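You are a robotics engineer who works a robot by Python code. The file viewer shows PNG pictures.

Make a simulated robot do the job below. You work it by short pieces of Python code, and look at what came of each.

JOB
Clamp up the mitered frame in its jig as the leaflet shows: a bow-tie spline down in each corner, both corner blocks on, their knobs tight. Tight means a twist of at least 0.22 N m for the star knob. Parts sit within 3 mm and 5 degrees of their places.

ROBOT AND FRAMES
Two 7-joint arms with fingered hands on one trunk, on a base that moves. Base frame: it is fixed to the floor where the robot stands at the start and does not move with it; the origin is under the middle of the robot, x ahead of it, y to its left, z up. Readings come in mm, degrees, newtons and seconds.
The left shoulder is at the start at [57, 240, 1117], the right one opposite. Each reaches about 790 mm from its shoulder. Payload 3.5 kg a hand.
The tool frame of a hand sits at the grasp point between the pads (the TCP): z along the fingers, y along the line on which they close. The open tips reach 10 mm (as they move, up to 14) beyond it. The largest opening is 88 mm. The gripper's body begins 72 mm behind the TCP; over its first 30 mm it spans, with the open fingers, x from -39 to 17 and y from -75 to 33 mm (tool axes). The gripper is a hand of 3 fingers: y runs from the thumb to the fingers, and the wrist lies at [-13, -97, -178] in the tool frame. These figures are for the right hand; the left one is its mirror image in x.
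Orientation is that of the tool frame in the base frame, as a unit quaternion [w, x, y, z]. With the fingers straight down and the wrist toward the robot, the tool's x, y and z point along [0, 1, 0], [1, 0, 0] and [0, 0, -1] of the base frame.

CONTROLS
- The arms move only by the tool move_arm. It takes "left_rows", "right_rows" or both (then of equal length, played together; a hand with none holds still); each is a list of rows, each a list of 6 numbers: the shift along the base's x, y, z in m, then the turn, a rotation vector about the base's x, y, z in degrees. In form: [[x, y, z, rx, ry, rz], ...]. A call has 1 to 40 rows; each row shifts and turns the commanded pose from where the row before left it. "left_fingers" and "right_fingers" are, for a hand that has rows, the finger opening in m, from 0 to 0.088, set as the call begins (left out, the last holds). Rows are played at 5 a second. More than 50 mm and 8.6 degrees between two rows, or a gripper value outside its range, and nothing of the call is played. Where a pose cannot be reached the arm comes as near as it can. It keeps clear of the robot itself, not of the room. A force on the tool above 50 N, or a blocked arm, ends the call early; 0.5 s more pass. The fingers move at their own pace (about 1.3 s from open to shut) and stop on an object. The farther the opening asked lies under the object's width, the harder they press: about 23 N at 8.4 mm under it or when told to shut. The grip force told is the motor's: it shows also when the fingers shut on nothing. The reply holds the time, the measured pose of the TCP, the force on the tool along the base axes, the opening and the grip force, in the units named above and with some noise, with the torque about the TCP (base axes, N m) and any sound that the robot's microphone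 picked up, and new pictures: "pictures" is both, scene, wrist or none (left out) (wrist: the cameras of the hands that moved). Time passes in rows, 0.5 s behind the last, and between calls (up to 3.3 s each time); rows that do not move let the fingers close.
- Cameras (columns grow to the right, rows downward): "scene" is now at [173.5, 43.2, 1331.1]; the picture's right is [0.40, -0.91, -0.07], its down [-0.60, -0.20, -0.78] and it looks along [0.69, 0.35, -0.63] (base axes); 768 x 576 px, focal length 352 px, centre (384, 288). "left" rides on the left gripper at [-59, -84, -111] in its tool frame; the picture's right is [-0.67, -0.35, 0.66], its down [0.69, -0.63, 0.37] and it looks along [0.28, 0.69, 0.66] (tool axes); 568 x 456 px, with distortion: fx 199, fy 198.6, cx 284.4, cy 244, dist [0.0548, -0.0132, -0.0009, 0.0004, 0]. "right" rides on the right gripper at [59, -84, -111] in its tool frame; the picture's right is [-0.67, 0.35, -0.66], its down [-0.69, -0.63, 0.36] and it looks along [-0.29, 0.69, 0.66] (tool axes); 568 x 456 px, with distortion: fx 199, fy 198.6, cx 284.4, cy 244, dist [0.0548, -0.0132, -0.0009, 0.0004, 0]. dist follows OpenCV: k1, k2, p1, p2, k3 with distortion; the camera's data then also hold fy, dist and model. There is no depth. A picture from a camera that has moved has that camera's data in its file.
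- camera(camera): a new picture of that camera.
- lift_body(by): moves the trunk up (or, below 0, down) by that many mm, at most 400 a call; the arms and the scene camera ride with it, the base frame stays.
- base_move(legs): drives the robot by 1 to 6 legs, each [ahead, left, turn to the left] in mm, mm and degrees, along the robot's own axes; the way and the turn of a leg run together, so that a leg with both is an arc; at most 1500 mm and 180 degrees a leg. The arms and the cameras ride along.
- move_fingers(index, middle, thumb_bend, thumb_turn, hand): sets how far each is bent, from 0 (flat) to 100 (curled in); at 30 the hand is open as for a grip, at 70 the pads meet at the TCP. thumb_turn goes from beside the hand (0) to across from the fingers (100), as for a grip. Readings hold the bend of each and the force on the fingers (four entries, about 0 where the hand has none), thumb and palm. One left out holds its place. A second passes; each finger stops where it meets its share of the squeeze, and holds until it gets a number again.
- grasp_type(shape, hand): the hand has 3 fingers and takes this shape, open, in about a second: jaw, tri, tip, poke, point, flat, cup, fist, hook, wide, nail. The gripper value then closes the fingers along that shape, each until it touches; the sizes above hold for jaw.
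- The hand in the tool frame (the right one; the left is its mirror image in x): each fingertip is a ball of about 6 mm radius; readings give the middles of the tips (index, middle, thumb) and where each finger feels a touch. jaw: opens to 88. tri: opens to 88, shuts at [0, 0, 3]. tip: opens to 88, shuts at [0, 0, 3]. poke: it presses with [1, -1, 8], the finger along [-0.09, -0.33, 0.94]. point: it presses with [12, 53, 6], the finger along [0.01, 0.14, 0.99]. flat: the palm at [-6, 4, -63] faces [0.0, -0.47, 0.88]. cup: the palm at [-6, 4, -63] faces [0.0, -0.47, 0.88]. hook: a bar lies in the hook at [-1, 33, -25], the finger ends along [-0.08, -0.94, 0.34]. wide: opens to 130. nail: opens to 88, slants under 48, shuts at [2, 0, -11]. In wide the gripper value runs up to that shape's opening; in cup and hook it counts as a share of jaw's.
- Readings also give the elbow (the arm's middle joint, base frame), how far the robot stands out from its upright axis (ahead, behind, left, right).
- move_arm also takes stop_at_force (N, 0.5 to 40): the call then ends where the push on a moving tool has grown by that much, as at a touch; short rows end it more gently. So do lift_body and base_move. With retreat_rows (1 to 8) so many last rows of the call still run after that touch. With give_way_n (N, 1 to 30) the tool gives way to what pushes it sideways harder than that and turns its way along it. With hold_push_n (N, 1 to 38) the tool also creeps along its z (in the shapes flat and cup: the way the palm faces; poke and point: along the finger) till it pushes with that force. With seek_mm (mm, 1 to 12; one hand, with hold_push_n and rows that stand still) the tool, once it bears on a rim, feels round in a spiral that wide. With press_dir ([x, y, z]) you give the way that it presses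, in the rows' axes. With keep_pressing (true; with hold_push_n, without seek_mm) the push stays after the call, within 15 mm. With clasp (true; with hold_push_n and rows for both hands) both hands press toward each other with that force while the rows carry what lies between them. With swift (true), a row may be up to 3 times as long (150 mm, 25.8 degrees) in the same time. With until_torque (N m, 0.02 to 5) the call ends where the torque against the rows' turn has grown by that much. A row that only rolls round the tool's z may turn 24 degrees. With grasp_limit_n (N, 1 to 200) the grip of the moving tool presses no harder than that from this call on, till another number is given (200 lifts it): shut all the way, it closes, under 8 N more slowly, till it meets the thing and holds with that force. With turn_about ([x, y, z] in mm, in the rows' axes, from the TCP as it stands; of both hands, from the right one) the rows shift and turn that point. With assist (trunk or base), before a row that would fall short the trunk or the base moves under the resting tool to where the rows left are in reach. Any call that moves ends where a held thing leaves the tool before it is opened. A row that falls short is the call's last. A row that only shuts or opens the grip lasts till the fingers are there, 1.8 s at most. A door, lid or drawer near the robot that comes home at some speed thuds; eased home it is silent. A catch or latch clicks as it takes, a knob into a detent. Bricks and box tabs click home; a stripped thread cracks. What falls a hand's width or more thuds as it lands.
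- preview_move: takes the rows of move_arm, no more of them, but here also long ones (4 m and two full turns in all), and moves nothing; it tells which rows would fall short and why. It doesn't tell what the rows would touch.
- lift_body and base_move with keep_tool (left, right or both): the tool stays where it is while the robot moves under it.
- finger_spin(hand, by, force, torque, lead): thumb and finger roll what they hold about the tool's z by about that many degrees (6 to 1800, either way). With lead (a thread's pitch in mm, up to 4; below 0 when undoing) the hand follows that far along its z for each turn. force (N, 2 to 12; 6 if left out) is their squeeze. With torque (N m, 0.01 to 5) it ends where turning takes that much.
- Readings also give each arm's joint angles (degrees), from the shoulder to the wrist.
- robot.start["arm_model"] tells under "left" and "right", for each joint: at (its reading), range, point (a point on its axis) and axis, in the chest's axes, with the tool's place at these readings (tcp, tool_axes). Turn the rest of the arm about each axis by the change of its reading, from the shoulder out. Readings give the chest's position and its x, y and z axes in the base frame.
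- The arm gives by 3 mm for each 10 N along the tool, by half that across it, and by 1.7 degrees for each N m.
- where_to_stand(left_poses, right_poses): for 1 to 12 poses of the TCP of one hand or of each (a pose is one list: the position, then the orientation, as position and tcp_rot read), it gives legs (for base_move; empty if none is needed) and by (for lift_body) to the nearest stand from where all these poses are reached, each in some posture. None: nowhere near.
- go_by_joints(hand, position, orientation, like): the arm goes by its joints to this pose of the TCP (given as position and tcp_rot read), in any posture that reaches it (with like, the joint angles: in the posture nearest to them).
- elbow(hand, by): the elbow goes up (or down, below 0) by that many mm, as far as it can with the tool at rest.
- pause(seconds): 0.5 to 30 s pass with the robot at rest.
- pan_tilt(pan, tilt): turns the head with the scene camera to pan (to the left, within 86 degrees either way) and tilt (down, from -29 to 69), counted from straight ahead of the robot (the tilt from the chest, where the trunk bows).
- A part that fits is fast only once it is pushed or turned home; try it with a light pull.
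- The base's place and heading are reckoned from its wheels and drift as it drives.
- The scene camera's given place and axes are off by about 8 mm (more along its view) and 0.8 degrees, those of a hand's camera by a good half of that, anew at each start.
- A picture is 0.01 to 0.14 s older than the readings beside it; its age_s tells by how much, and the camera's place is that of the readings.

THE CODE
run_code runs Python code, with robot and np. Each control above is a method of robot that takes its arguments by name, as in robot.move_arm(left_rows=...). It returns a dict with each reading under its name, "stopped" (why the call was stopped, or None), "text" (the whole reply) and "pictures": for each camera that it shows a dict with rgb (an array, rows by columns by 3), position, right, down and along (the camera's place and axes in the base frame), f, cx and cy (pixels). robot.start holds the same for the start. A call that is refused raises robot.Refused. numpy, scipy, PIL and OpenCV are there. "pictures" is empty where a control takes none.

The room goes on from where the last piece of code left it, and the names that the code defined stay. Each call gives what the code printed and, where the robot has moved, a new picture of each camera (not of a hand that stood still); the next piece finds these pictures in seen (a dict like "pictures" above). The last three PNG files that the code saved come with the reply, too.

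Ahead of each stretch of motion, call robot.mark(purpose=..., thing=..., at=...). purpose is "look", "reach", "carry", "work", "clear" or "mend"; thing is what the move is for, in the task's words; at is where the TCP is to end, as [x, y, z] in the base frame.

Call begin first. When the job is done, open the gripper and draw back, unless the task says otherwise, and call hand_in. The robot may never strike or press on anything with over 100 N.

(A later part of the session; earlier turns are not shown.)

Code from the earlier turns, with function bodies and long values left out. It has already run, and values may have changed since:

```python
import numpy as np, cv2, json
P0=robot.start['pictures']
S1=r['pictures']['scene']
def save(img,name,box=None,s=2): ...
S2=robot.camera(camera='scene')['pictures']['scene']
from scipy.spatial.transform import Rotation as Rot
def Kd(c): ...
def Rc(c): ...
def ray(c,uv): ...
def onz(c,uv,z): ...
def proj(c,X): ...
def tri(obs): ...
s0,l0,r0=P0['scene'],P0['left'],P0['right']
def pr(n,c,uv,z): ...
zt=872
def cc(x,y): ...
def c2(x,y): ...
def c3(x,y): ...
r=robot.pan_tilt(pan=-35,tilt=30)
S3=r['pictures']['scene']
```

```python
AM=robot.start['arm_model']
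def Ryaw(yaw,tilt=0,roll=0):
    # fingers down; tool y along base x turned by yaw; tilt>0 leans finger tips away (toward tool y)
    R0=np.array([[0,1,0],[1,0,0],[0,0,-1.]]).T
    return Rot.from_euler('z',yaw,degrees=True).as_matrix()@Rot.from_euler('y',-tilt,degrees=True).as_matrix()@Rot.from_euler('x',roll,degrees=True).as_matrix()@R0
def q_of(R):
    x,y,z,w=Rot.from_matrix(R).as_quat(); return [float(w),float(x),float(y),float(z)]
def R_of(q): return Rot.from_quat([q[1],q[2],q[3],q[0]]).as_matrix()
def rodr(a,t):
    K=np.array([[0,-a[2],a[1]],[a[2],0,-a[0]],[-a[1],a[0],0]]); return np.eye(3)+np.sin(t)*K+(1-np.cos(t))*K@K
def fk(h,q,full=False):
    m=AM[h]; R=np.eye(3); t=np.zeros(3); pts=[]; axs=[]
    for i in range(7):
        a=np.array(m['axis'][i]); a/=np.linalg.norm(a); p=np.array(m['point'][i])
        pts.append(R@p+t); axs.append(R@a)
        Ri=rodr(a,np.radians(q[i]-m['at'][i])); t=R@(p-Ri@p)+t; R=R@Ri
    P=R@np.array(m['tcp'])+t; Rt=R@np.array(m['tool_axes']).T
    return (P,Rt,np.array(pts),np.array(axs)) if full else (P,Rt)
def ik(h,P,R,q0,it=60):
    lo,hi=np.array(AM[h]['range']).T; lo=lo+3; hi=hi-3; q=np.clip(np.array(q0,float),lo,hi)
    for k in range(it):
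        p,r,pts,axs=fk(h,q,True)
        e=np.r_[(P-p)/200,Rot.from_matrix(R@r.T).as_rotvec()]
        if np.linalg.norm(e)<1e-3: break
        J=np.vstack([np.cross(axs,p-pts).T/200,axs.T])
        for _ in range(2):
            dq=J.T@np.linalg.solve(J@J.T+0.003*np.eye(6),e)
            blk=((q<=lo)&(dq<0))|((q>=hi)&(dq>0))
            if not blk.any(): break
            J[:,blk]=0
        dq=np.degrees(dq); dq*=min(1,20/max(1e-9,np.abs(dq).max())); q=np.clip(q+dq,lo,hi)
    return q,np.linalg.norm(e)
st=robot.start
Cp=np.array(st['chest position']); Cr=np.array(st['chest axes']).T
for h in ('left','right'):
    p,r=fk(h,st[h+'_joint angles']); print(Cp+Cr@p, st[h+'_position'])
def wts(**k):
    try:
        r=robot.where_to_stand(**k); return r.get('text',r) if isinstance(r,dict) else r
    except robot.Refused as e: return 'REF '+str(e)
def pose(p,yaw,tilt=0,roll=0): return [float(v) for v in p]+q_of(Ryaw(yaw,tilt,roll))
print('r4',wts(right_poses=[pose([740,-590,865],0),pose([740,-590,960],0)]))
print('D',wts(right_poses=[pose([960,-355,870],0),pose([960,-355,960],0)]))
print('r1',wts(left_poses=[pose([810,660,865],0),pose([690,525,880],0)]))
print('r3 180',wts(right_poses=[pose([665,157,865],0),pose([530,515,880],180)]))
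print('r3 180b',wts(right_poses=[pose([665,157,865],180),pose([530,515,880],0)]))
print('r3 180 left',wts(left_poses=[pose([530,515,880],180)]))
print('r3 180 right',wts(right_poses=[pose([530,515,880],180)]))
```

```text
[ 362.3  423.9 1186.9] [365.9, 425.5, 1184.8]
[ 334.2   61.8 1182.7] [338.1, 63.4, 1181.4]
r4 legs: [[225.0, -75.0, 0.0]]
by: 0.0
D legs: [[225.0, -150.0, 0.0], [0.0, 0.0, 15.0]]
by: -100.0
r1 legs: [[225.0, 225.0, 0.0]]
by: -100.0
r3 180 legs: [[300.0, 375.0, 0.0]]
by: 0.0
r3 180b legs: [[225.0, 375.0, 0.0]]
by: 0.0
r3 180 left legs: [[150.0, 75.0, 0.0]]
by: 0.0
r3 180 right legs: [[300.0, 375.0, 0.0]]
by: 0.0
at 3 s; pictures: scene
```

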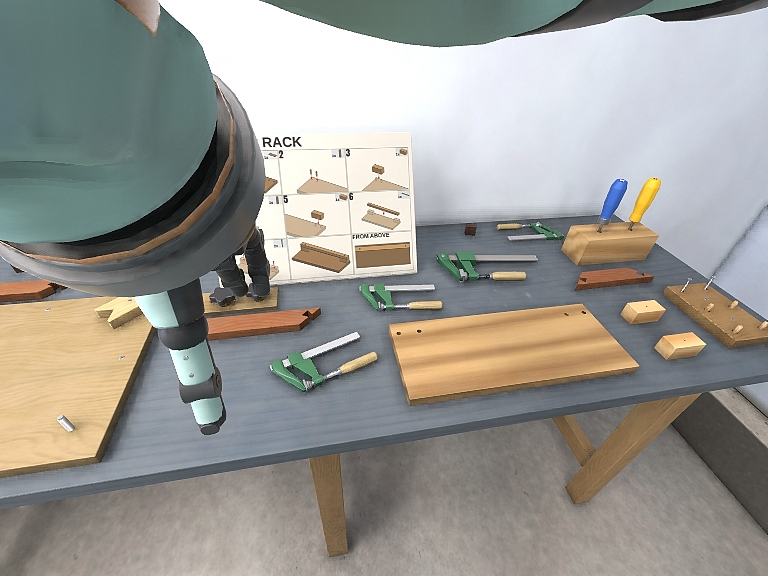

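```python
for uv in [(0,497),(200,470),(450,426),(760,372)]: pr('edge',S3,uv,857)
for uv in [(10,298),(320,397),(760,527)]: pr('edge0',s0,uv,857)
for uv in [(330,557),(347,554),(573,502),(587,501)]: pr('foot',S3,uv,0)
for uv in [(212,456),(448,558),(468,563),(80,401)]: pr('foot0',s0,uv,0)
for uv in [(45,360),(100,378),(137,408),(135,432),(5,385)]: 
    pr('base',r0,uv,200)
for uv in [(420,225),(600,215)]: pr('back',S3,uv,857)
rng=np.random.default_rng(0)
def reachable(h,P,R,Cp=Cp,Cr=Cr,n=6):
    lo,hi=np.array(AM[h]['range']).T
    Pc=Cr.T@(np.array(P)-Cp); Rc_=Cr.T@R
    sol=[]
    for i in range(n):
        q,e=ik(h,Pc,Rc_,rng.uniform(lo,hi),it=40)
        if e<3e-3: return q
    return None
import time
t=time.time()
for yaw in (0,90,180,-90):
    print('right yaw',yaw)
    for x in (700,650,600,550,500,450,400,350,300,250):
        print(x,''.join('#' if reachable('right',[x,y,875],Ryaw(yaw),n=5) is not None else '.' for y in range(300,-701,-100)))
    print(time.time()-t)
```

```text
edge [413.9 410.9 857. ]
edge [416.9 183.2 857. ]
edge [ 436.3 -155.8  857. ]
edge [ 467.3 -713.8  857. ]
edge0 [ 380.3 1130.1  857. ]
edge0 [416.4 296.7 857. ]
edge0 [ 451.9 -250.1  857. ]
foot [521.2  74.8   0. ]
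foot [522.   22.6   0. ]
foot [ 568.4 -763.6    0. ]
foot [ 565.  -814.5    0. ]
foot0 [ 469.7 1014.3    0. ]
foot0 [509.4  77.3   0. ]
foot0 [520.7  18.6   0. ]
foot0 [ 428.8 1799.9    0. ]
base [213.4 190.9 200. ]
base [234.4  24.3 200. ]
base [ 210.6 -148.5  200. ]
base [ 157.3 -194.3  200. ]
base [130.6 212.  200. ]
back [1027.1 -241.6  857. ]
back [1038.3 -794.   857. ]
right yaw 0
700 ...#####...
650 ..#######..
600 ..########.
550 .#########.
500 .##########
450 .##########
400 .####.#####
350 .###...####
300 ...#....###
250 .###....###
12.081058025360107
right yaw 90
700 ...........
650 ....##.....
600 ..#####....
550 ..######...
500 ..#######..
450 #########..
400 ##########.
350 ##########.
300 #########..
250 ###...####.
26.330718278884888
right yaw 180
700 ...........
650 ...........
600 ...........
550 .....#.#...
500 ...###.##..
450 ..##.#####.
400 ..########.
350 .####.#####
300 .####.#####
250 .#.#.######
44.52318739891052
right yaw -90
700 ...........
650 .....####..
600 ....######.
550 ...#..#####
500 ...#.######
450 ..##.######
400 ..####.####
350 ...########
300 ..#..#..###
250 ..###....##
61.23280692100525
at 3 s; pictures: none, as the robot has not moved
```

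```python
save(S3['rgb'],'a.png',(560,200,700,310),s=8)
g=(255*(r0['rgb']/255.)**0.5).astype(np.uint8)
save(g,'b.png',(0,300,260,456),s=4)
save(S3['rgb'],'c.png',(450,210,500,250),s=16)
def state(): 
    return LAST
LAST=r
def rows_to(P0_,R0_,P1,R1,n=None,vmax=45,wmax=8,ease=True):
    P0_=np.array(P0_,float);P1=np.array(P1,float)
    rv=Rot.from_matrix(R1@R0_.T).as_rotvec(degrees=True)
    if n is None: n=max(1,int(np.ceil(max(np.linalg.norm(P1-P0_)/vmax,np.linalg.norm(rv)/wmax))))
    return [list((P1-P0_)/n/1000)+list(rv/n) for i in range(n)]
def cur(h): return np.array(LAST[h+'_position']),R_of(LAST[h+'_tcp_rot'])
p,R=cur('right')
pv=robot.preview_move(right_rows=rows_to(p,R,[540,-400,1030],Ryaw(0)))
print(pv)
```

```text
Traceback (most recent call last):
  File "code7", line 15, in <module>
    p,R=cur('right')
        ~~~^^^^^^^^^
  File "code7", line 14, in cur
    def cur(h): return np.array(LAST[h+'_position']),R_of(LAST[h+'_tcp_rot'])
                                ~~~~^^^^^^^^^^^^^^^
IndexError: only integers, slices (`:`), ellipsis (`...`), numpy.newaxis (`None`) and integer or boolean arrays are valid indices
at 3 s; pictures: a.png, b.png, c.png
```

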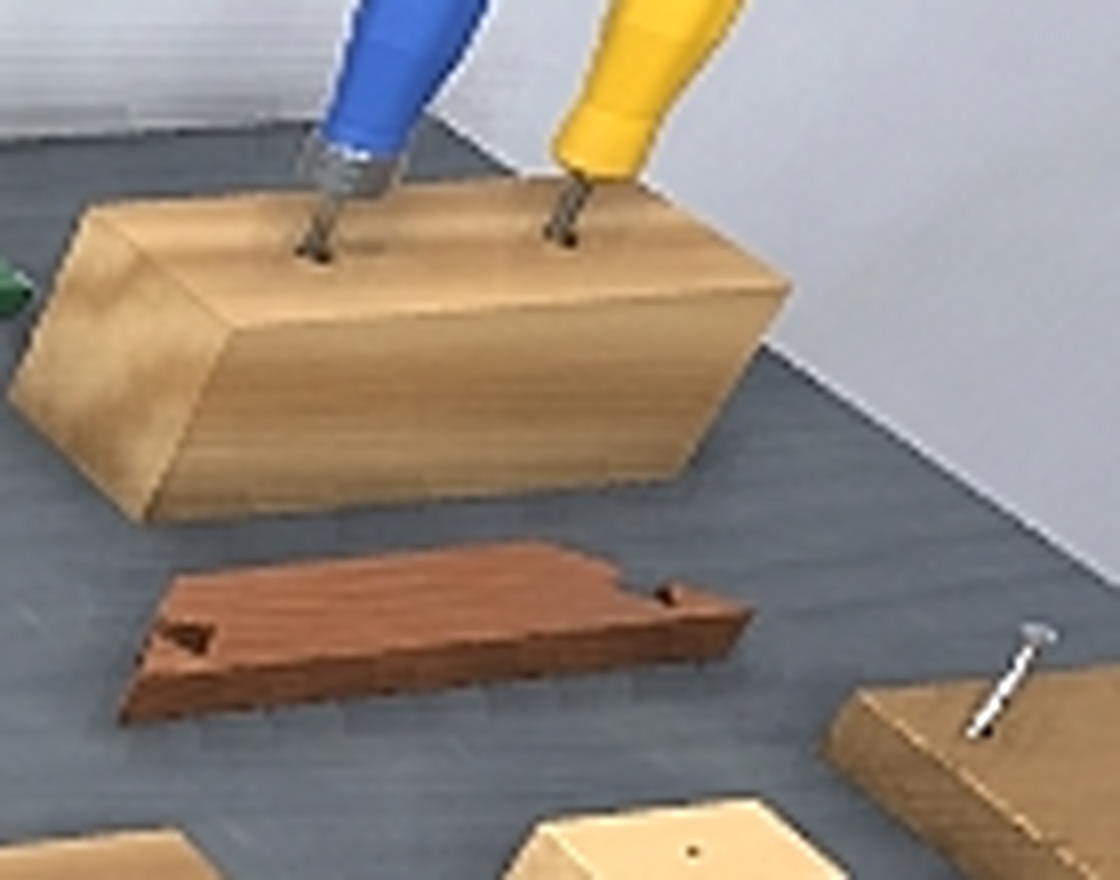

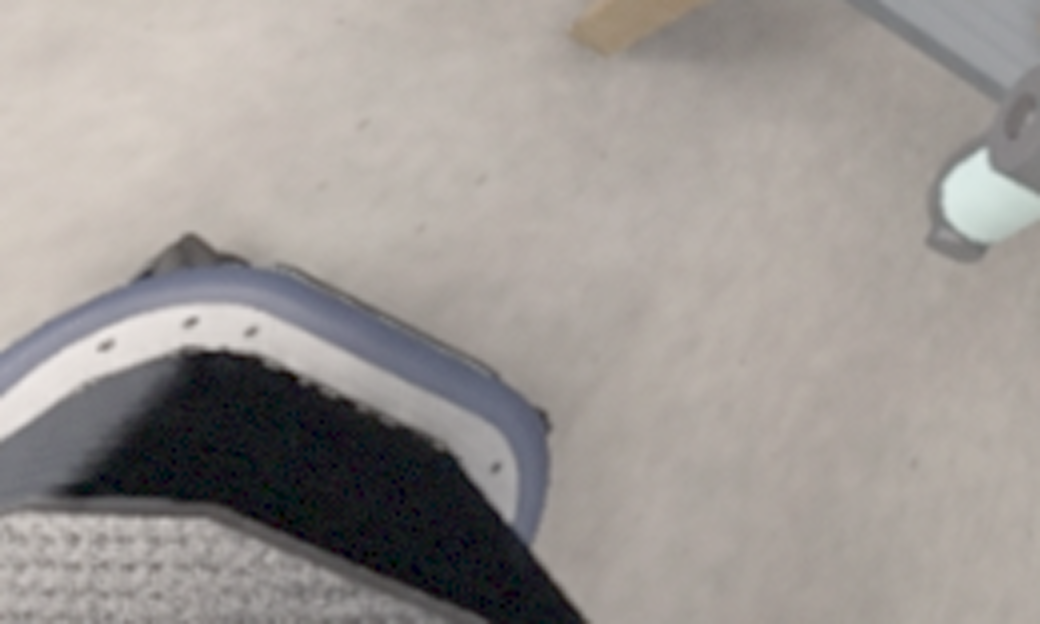

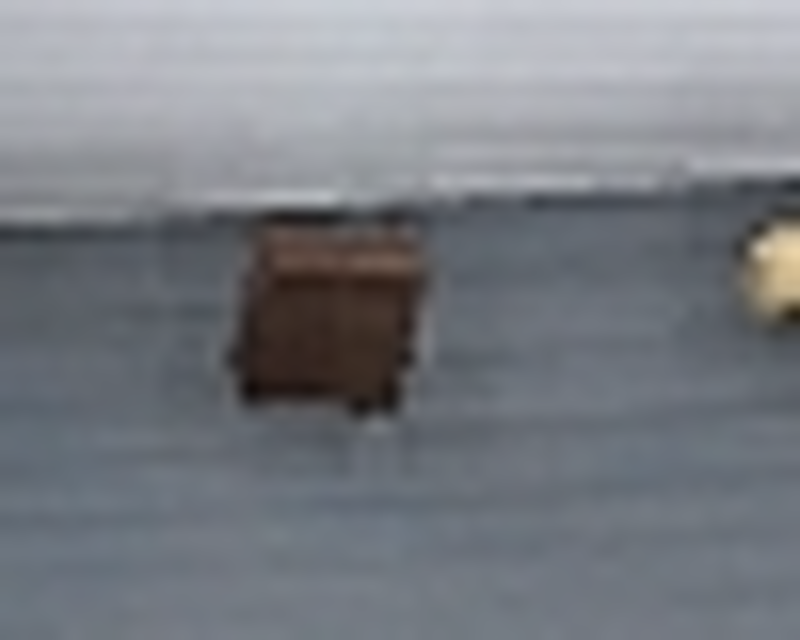

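```python
LAST=dict(robot.start)
LOG=[]
def do(fn,quiet=False,**k):
    global LAST
    res=getattr(robot,fn)(**k)
    if 'right_position' in res: LAST=res
    LOG.append((fn,k,res))
    if not quiet: brief(res)
    return res
def yaw_of(R): 
    return np.degrees(np.arctan2(-R[0,0],R[1,0]))
def brief(res,hs=('left','right')):
    print('t',res.get('time'),'stopped',res.get('stopped'),'base',res.get('robot x, y, heading'),'chest',res.get('chest position'))
    for h in hs:
        if h+'_position' not in res: continue
        R=R_of(res[h+'_tcp_rot'])
        print(' ',h,res[h+'_position'],'yaw %.1f'%yaw_of(R),'z',np.round(R[:,2],3).tolist(),'F',res[h+'_ft_force'],'T',res[h+'_torque'],'w',res[h+'_width'],'g',res[h+'_grasp_force'])
    known=('time','left_','right_','trunk travel','robot x','stands out','chest ','head pan')
    ex=[l for l in res.get('text','').split('\n') if not l.startswith(known)]
    if ex: print('  >>',ex)
def path(h,wps,start=None,**k):
    p,R=start or cur(h); rows=[]
    for P1,R1 in wps:
        rows+=rows_to(p,R,P1,R1,**k); p,R=np.array(P1,float),R1
    return rows
def prev(h,wps,start=None):
    rows=path(h,wps,start,vmax=1000,wmax=100)
    try:
        pv=robot.preview_move(**{h+'_rows':rows}); return pv.get('text',pv)
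    except robot.Refused as e: return 'REF '+str(e)
print(prev('right',[([520,-370,1030],Ryaw(0)),([570,-370,865],Ryaw(0))]))
print('L180',prev('left',[([600,140,950],Ryaw(0)),([640,140,865],Ryaw(0)),([600,140,950],Ryaw(0)),([480,100,950],Ryaw(-90)),([360,0,950],Ryaw(-180)),([360,0,880],Ryaw(-180))]))
print('L180b',prev('left',[([600,140,950],Ryaw(0)),([640,140,865],Ryaw(0)),([600,140,950],Ryaw(0)),([480,150,950],Ryaw(-90)),([400,200,950],Ryaw(-180)),([400,200,880],Ryaw(-180))]))
print('R180',prev('right',[([500,-360,1000],Ryaw(0)),([500,-360,865],Ryaw(0)),([500,-360,950],Ryaw(0)),([450,-200,950],Ryaw(90)),([360,0,950],Ryaw(180)),([360,0,880],Ryaw(180))]))
print('R180b',prev('right',[([500,-360,1000],Ryaw(0)),([500,-360,865],Ryaw(0)),([500,-360,950],Ryaw(0)),([450,-200,950],Ryaw(90)),([400,-150,950],Ryaw(180)),([400,-150,880],Ryaw(180))]))
def c4(x,y): return (560+x/8,200+y/8)
for n,uv,z in [('tipL_b',c4(120,722),855),('tipR_b',c4(728,657),855),('tipR',c4(757,609),871),('inL',c4(175,577),871),('inR',c4(543,540),871),('blkL',c4(145,520),855),('blkR',c4(680,476),855)]: pr(n,S3,uv,z)
```

```text
every row is in reach
right fingertips at the last pose, as now bent (base frame): [[617.0, -366.0, 865.0], [618.0, -380.0, 864.0], [518.0, -371.0, 865.0]]
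L180 left hand would fall short: row 5 (row 5: joint 5 at its end (1 is at the shoulder); short by 6.0 mm and 3.0 degrees; another posture of the arm reaches the last pose; with assist the robot looks for a place from which the rows are in reach)
left fingertips at the last pose, as now bent (base frame): [[309.0, 4.0, 880.0], [308.0, -10.0, 879.0], [408.0, -1.0, 881.0]]
L180b left hand would fall short: row 5, 6 (row 5: joint 5 at its end (1 is at the shoulder); short by 34.0 mm and 33.0 degrees; another posture of the arm reaches the last pose; with assist the robot looks for a place from which the rows are in reach)
left fingertips at the last pose, as now bent (base frame): [[349.0, 204.0, 880.0], [348.0, 190.0, 879.0], [448.0, 199.0, 881.0]]
R180 right hand would fall short: row 4, 5, 6 (row 4: joint 7 at its end (1 is at the shoulder); short by 116.0 mm and 62.0 degrees; another posture of the arm reaches the last pose; with assist the robot looks for a place from which the rows are in reach)
right fingertips at the last pose, as now bent (base frame): [[309.0, -6.0, 880.0], [308.0, 8.0, 879.0], [408.0, -1.0, 880.0]]
R180b right hand would fall short: row 4, 5, 6 (row 4: joint 7 at its end (1 is at the shoulder); short by 116.0 mm and 62.0 degrees; another posture of the arm reaches the last pose; with assist the robot looks for a place from which the rows are in reach)
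right fingertips at the last pose, as now bent (base frame): [[349.0, -156.0, 880.0], [348.0, -142.0, 879.0], [448.0, -151.0, 880.0]]
tipL_b [ 712.9 -518.8  855. ]
tipR_b [ 721.8 -711.   855. ]
tipR [ 723.1 -712.2  871. ]
inL [ 754.5 -554.3  871. ]
inR [ 760.4 -673.4  871. ]
blkL [ 802.7 -580.8  855. ]
blkR [ 807.9 -763.6  855. ]
at 3 s; pictures: scene
```

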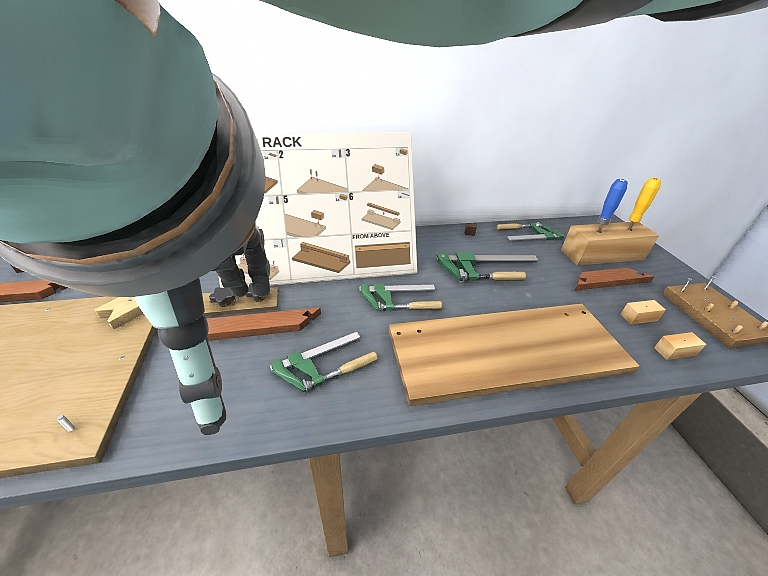

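```python
def sols(h,P,R,n=60,Cp=Cp,Cr=Cr):
    lo,hi=np.array(AM[h]['range']).T
    Pc=Cr.T@(np.array(P,float)-Cp); Rc_=Cr.T@R; out=[]
    for i in range(n):
        q,e=ik(h,Pc,Rc_,rng.uniform(lo,hi),it=40)
        if e<3e-3:
            el=Cp+Cr@fk(h,q,True)[2][3]
            out.append(np.r_[q,el,np.minimum(q-lo,hi-q).min()])
    return np.array(out)
def show(h,P,yaw,tilt=0,roll=0,n=60):
    s=sols(h,P,Ryaw(yaw,tilt,roll),n); print(h,P,yaw,len(s))
    if len(s)==0: return
    for sg in (1,-1):
        t=s[np.sign(s[:,5])==sg]
        if len(t)==0: continue
        t=t[np.argsort(t[:,9])]
        for row in t[np.unique(np.linspace(0,len(t)-1,5).astype(int))]: print('   ',np.round(row).astype(int))
show('right',[570,-370,865],0)
show('right',[435,-115,880],90)
show('right',[435,115,880],90)
show('right',[435,-115,880],-90)
show('right',[360,0,880],180)
show('right',[400,-150,880],180)
show('right',[450,-350,880],180)
```

```text
right [570, -370, 865] 0 27
    [  53   -2   50   98  132  118  104  287 -214  903   21]
    [  69  -11   74   99  120  110   89  321 -153  960   12]
    [ 102   -7  118   99  110   85   73  363 -123 1099   16]
    [ 119    8  144   98  107   62   64  372 -164 1199    3]
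    [ 117   74 -141   98 -126   20 -110  272 -446 1238    6]
    [  38   20   22   97   55 -114   29  241 -330  882   43]
    [  33   45    0   97   68  -97   44  213 -433  932   47]
    [  35   57  -12   97   72  -86   49  208 -471  977   47]
    [  52   78  -48   98   76  -61   57  216 -505 1085   46]
    [  93   83 -106   99   73  -37   66  244 -486 1183   41]
right [435, -115, 880] 90 28
    [  40   28  -13  111 -154  126   97  252 -348  898   10]
    [  43   37  -21  112 -139  111  108  259 -385  927   25]
    [  55   56  -43  112 -111   81  124  278 -441 1018   32]
    [ 104   66 -109  113  -61   34  120  312 -420 1202   31]
    [ 129   51 -144  112   12   24   63  326 -337 1286    3]
    [  38   11    0  111  128 -161   25  241 -271  867    3]
    [  44   40  -23  112  114 -107   -1  261 -394  937   32]
    [  89   68  -89  113  125  -46  -29  303 -441 1153   31]
    [ 128   53 -142  112 -161  -24 -101  325 -343 1282    3]
    [ 129   52 -144  112 -157  -24 -105  326 -338 1286    3]
right [435, 115, 880] 90 27
    [  48  -19  -11   90  157  133   86  240 -105  902    4]
    [  48  -20  -11   90  156  134   85  238 -102  903    3]
    [  79   24  -63   92 -121   71  149  370 -257 1034   23]
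    [ 122   23 -118   92  -31   18  130  367 -193 1236   29]
    [ 127   19 -125   92    1   16  104  356 -170 1254   22]
    [  50  -13  -17   90   79 -127    7  258 -130  902   10]
    [  48  -20  -10   90   75 -134    4  237 -101  903    3]
    [  91   28  -80   92  104  -53    4  384 -259 1099   51]
    [ 112   27 -106   92  126  -27  -13  380 -225 1195   38]
    [ 139    7 -143   91 -106  -30 -111  316 -101 1283    4]
right [435, -115, 880] -90 14
    [ 102   36  -95  104 -139  134  -52  381 -284 1160   25]
    [ 106   36 -100  104 -131  126  -47  380 -274 1181   33]
    [ 109   35 -104  104 -126  121  -44  379 -267 1194   38]
    [ 118   32 -114  103 -111  107  -39  371 -242 1231   33]
    [ 133   21 -133  103  -85   82  -35  342 -173 1286   14]
    [  91   36  -82  104  154 -161 -112  379 -298 1109    3]
    [  91   36  -82  104  153 -161 -112  379 -298 1109    3]
    [  92   36  -83  104  151 -157 -115  379 -297 1114    7]
    [  92   36  -83  104  151 -157 -115  379 -297 1114    7]
    [  97   36  -89  104  144 -143 -126  381 -291 1139   20]
right [360, 0, 880] 180 20
    [  68   17  -48   90 -152  157   19  347 -241  979    7]
    [  75   22  -58   90 -126  136   34  363 -256 1016   28]
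    [  84   27  -70   91 -106  118   42  377 -263 1065   46]
    [  91   29  -79   91  -95  109   43  383 -262 1097   52]
    [ 125   21 -124   90  -38   77   26  361 -182 1247   23]
    [  70   18  -51   90  161 -150  -31  351 -245  988    3]
    [  71   19  -52   90  160 -148  -33  353 -247  992    4]
    [  76   23  -60   90  155 -133  -46  366 -257 1022    9]
    [  78   24  -63   91  155 -129  -50  369 -260 1034    9]
    [ 132   15 -134   90 -160  -75 -123  342 -144 1269    4]
right [400, -150, 880] 180 13
    [  69   44  -54   97 -133  148   10  335 -373 1032   16]
    [  71   46  -57   97 -128  143   13  337 -376 1042   21]
    [  80   50  -71   97 -108  126   21  346 -380 1089   38]
    [ 105   51 -106   97  -76   98   22  357 -351 1190   41]
    [ 129   34 -144   96  -36   78    3  351 -248 1279    3]
    [  77   49  -66   97  161 -131  -65  343 -380 1073    3]
    [  97   52  -95   98  161 -105  -90  355 -365 1161    3]
    [  98   52  -96   98  161 -105  -90  355 -365 1161    3]
right [450, -350, 880] 180 26
    [  87  -11   90   82    7  161 -133  350 -129 1035    3]
    [  87  -11   90   82    7  160 -132  351 -128 1036    4]
    [  72   67  -65   82 -136  151  -29  288 -456 1099   13]
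    [  90   69  -95   82 -106  126  -17  300 -445 1158   38]
    [ 118   57 -143   81  -66   99  -19  328 -378 1240    4]
    [ 103   -7  116   82  -72 -127  169  364 -122 1107    3]
    [ 103   -7  116   82  -72 -127  169  364 -122 1108    3]
    [ 111   -2  130   82  -90 -114  167  368 -132 1150    5]
    [ 117    5  143   81 -105 -104  169  370 -151 1188    3]
    [ 118    5  144   81 -106 -103  169  371 -154 1191    3]
at 3 s; pictures: none, as the robot has not moved
```

```python
s=sols('right',[510,-370,1010],Ryaw(0),40)
s=s[s[:,5]<0]; s=s[np.argsort(s[:,9])]; print(np.round(s).astype(int))
like=s[np.argmin(np.abs(s[:,2]+10))][:7]
robot.mark(purpose="reach",thing="short frame rail",at=[740,-614,865])
res=do('go_by_joints',hand='right',position=[510,-370,1010],orientation=q_of(Ryaw(0)),like=[float(v) for v in like])
print(res['right_joint angles'],res['right_elbow'],res['stands out'])
```

```text
[[  42   43   17  113  100 -146   72  249 -426  956   18]
 [  39   55   10  112   98 -129   68  224 -468  989   32]
 [  77   -4   63  114   38 -160   14  352 -170 1005    4]
 [  78   -4   64  114   36 -159   12  352 -167 1008    5]
 [  83   -7   70  115   22 -149   -1  356 -150 1030   15]
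 [  39   80   -8  112   98  -96   64  182 -520 1087   32]
 [  98   -9   86  115   -4 -129  -27  360 -118 1091   14]
 [ 109   -9  100  115  -20 -114  -43  357 -104 1144   14]
 [  97  101  -86  115   97  -62   59  160 -514 1218   29]
 [ 121  100 -113  114   96  -57   59  159 -508 1238   30]
 [ 138   98 -133  114   96  -52   58  160 -500 1256   14]
 [ -33  125   38  107  104  -48   54  155 -485 1263   22]
 [ 147   96 -144  113   96  -48   57  161 -493 1270    3]
 [ -14  144    5  108  121  -24   38  168 -419 1333    3]
 [ -14  144    5  108  121  -24   38  168 -419 1333    3]
 [ -14  144    5  108  121  -24   38  168 -419 1333    3]]
t 7.5 stopped None base [1.2, -4.3, -0.2] chest [24.6, 0.5, 1120.7]
  left [365.1, 425.5, 1185.4] yaw 0.0 z [-0.004, -0.001, -1.0] F [0.9, 0.2, -0.4] T [-0.01, 0.01, -0.02] w 87.7 g 0.0
  right [509.2, -369.5, 1010.0] yaw -0.0 z [-0.003, 0.003, -1.0] F [-0.5, -0.2, 0.6] T [0.03, 0.0, 0.0] w 87.6 g 0.0
[38.8, 82.5, -9.6, 112.9, 98.3, -93.1, 63.7] [176.0, -520.8, 1099.3] [574.0, 230.0, 602.0, 593.0]
at 8 s; pictures: scene, right
```

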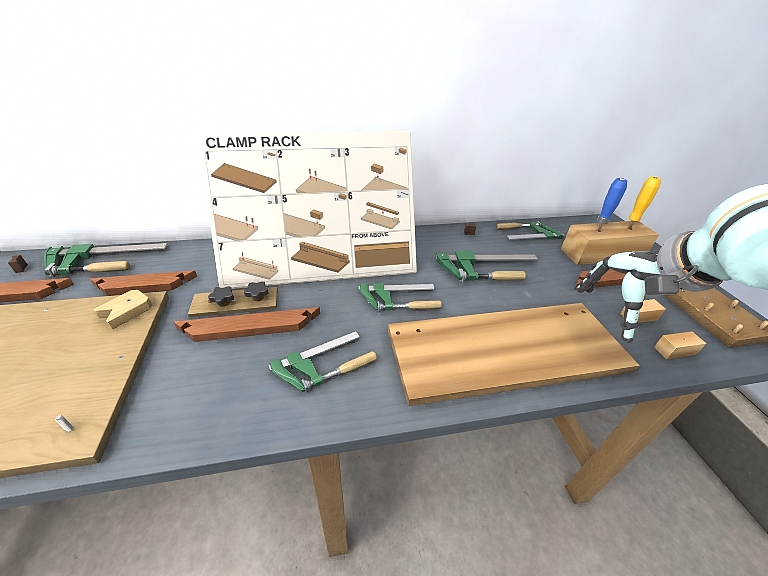

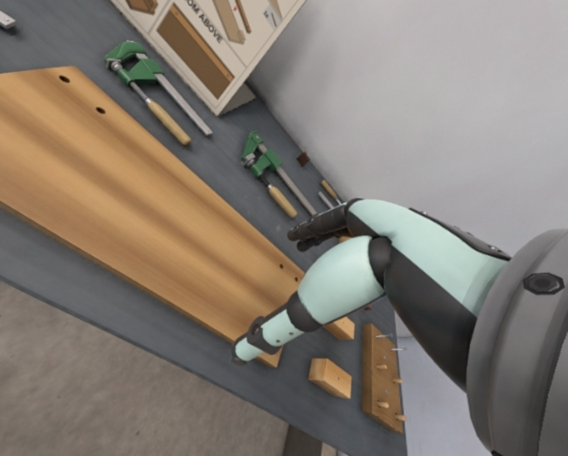

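```python
def snap(cam,n=4):
    cs=[robot.camera(camera=cam)['pictures'][cam] for i in range(n)]
    c=dict(cs[-1]); c['rgb']=np.clip(np.mean([x['rgb'].astype(float) for x in cs],0)+0.5,0,255).astype(np.uint8)
    for k in ('position','right','down','along'): c[k]=np.mean([x[k] for x in cs],0)
    c['cam']=cam
    c['base']=list(LAST['robot x, y, heading'])
    return c
S4=snap('scene'); R4=snap('right')
for uv in [(672,420),(766,510)]: pr('wallfoot',S4,uv,0)
for uv in [(618,216),(700,290)]: pr('benchend',S4,uv,855)
x=robot.camera(camera='right'); print(x.keys())
save(S4['rgb'],'a.png',(0,230,330,480),s=4)
save(S4['rgb'],'b.png',(540,160,768,576),s=3)
```

```text
wallfoot [  805.5 -1353.3     0. ]
wallfoot [  456.6 -1418.5     0. ]
benchend [1025.8 -845.4  855. ]
benchend [ 681.1 -799.   855. ]
dict_keys(['stopped', 'text', 'taken', 'pictures'])
at 8 s; pictures: a.png, b.png
```

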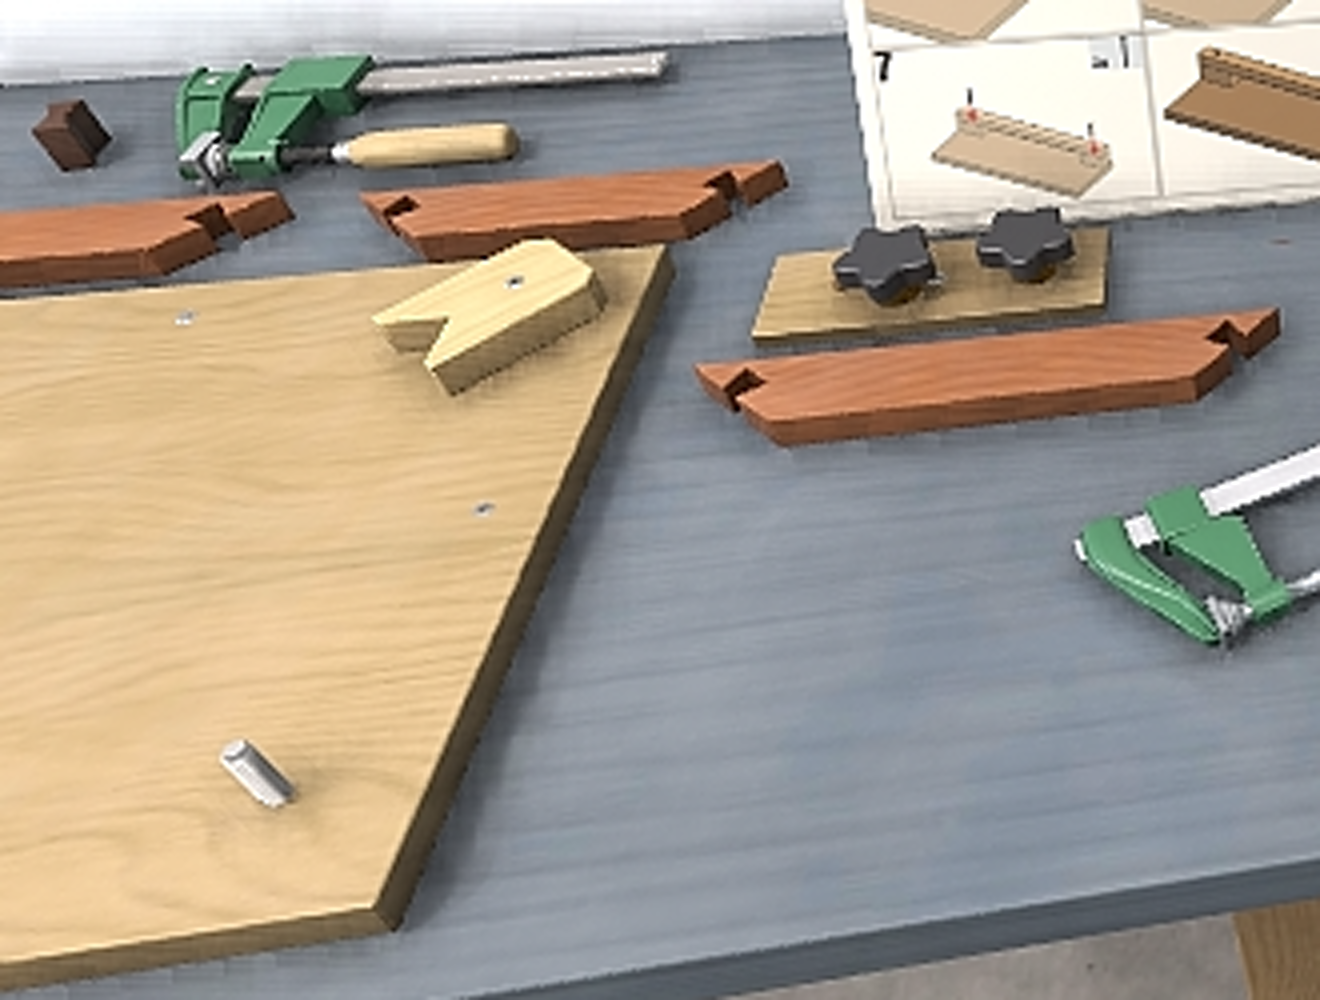

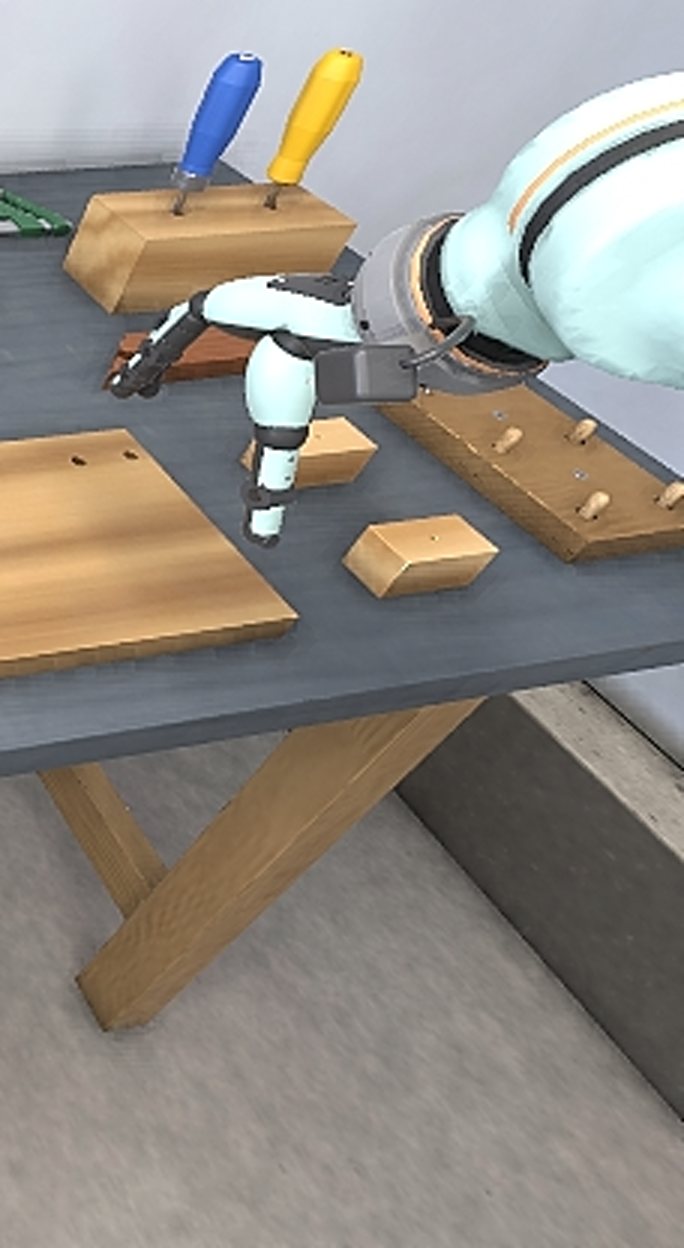

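```python
res=do('base_move',legs=[[145,-262,2.9]])
S5=snap('scene'); R5=snap('right')
save(S5['rgb'],'a.png',(380,150,768,450),s=3.5)
save(R5['rgb'],'b.png',(120,100,440,400),s=3.5)
```

```text
t 10.0 stopped None base [149.8, -255.8, 3.6] chest [176.7, -254.7, 1121.6]
  left [492.6, 187.3, 1185.8] yaw 3.2 z [-0.001, -0.001, -1.0] F [0.0, 0.0, 0.2] T [-0.03, -0.02, 0.0] w 87.7 g 0.0
  right [680.2, -597.8, 1008.4] yaw 3.2 z [-0.002, 0.004, -1.0] F [1.1, 0.7, -0.6] T [0.02, -0.02, 0.01] w 87.6 g 0.0
at 10 s; pictures: scene, right, left, a.png, b.png
```

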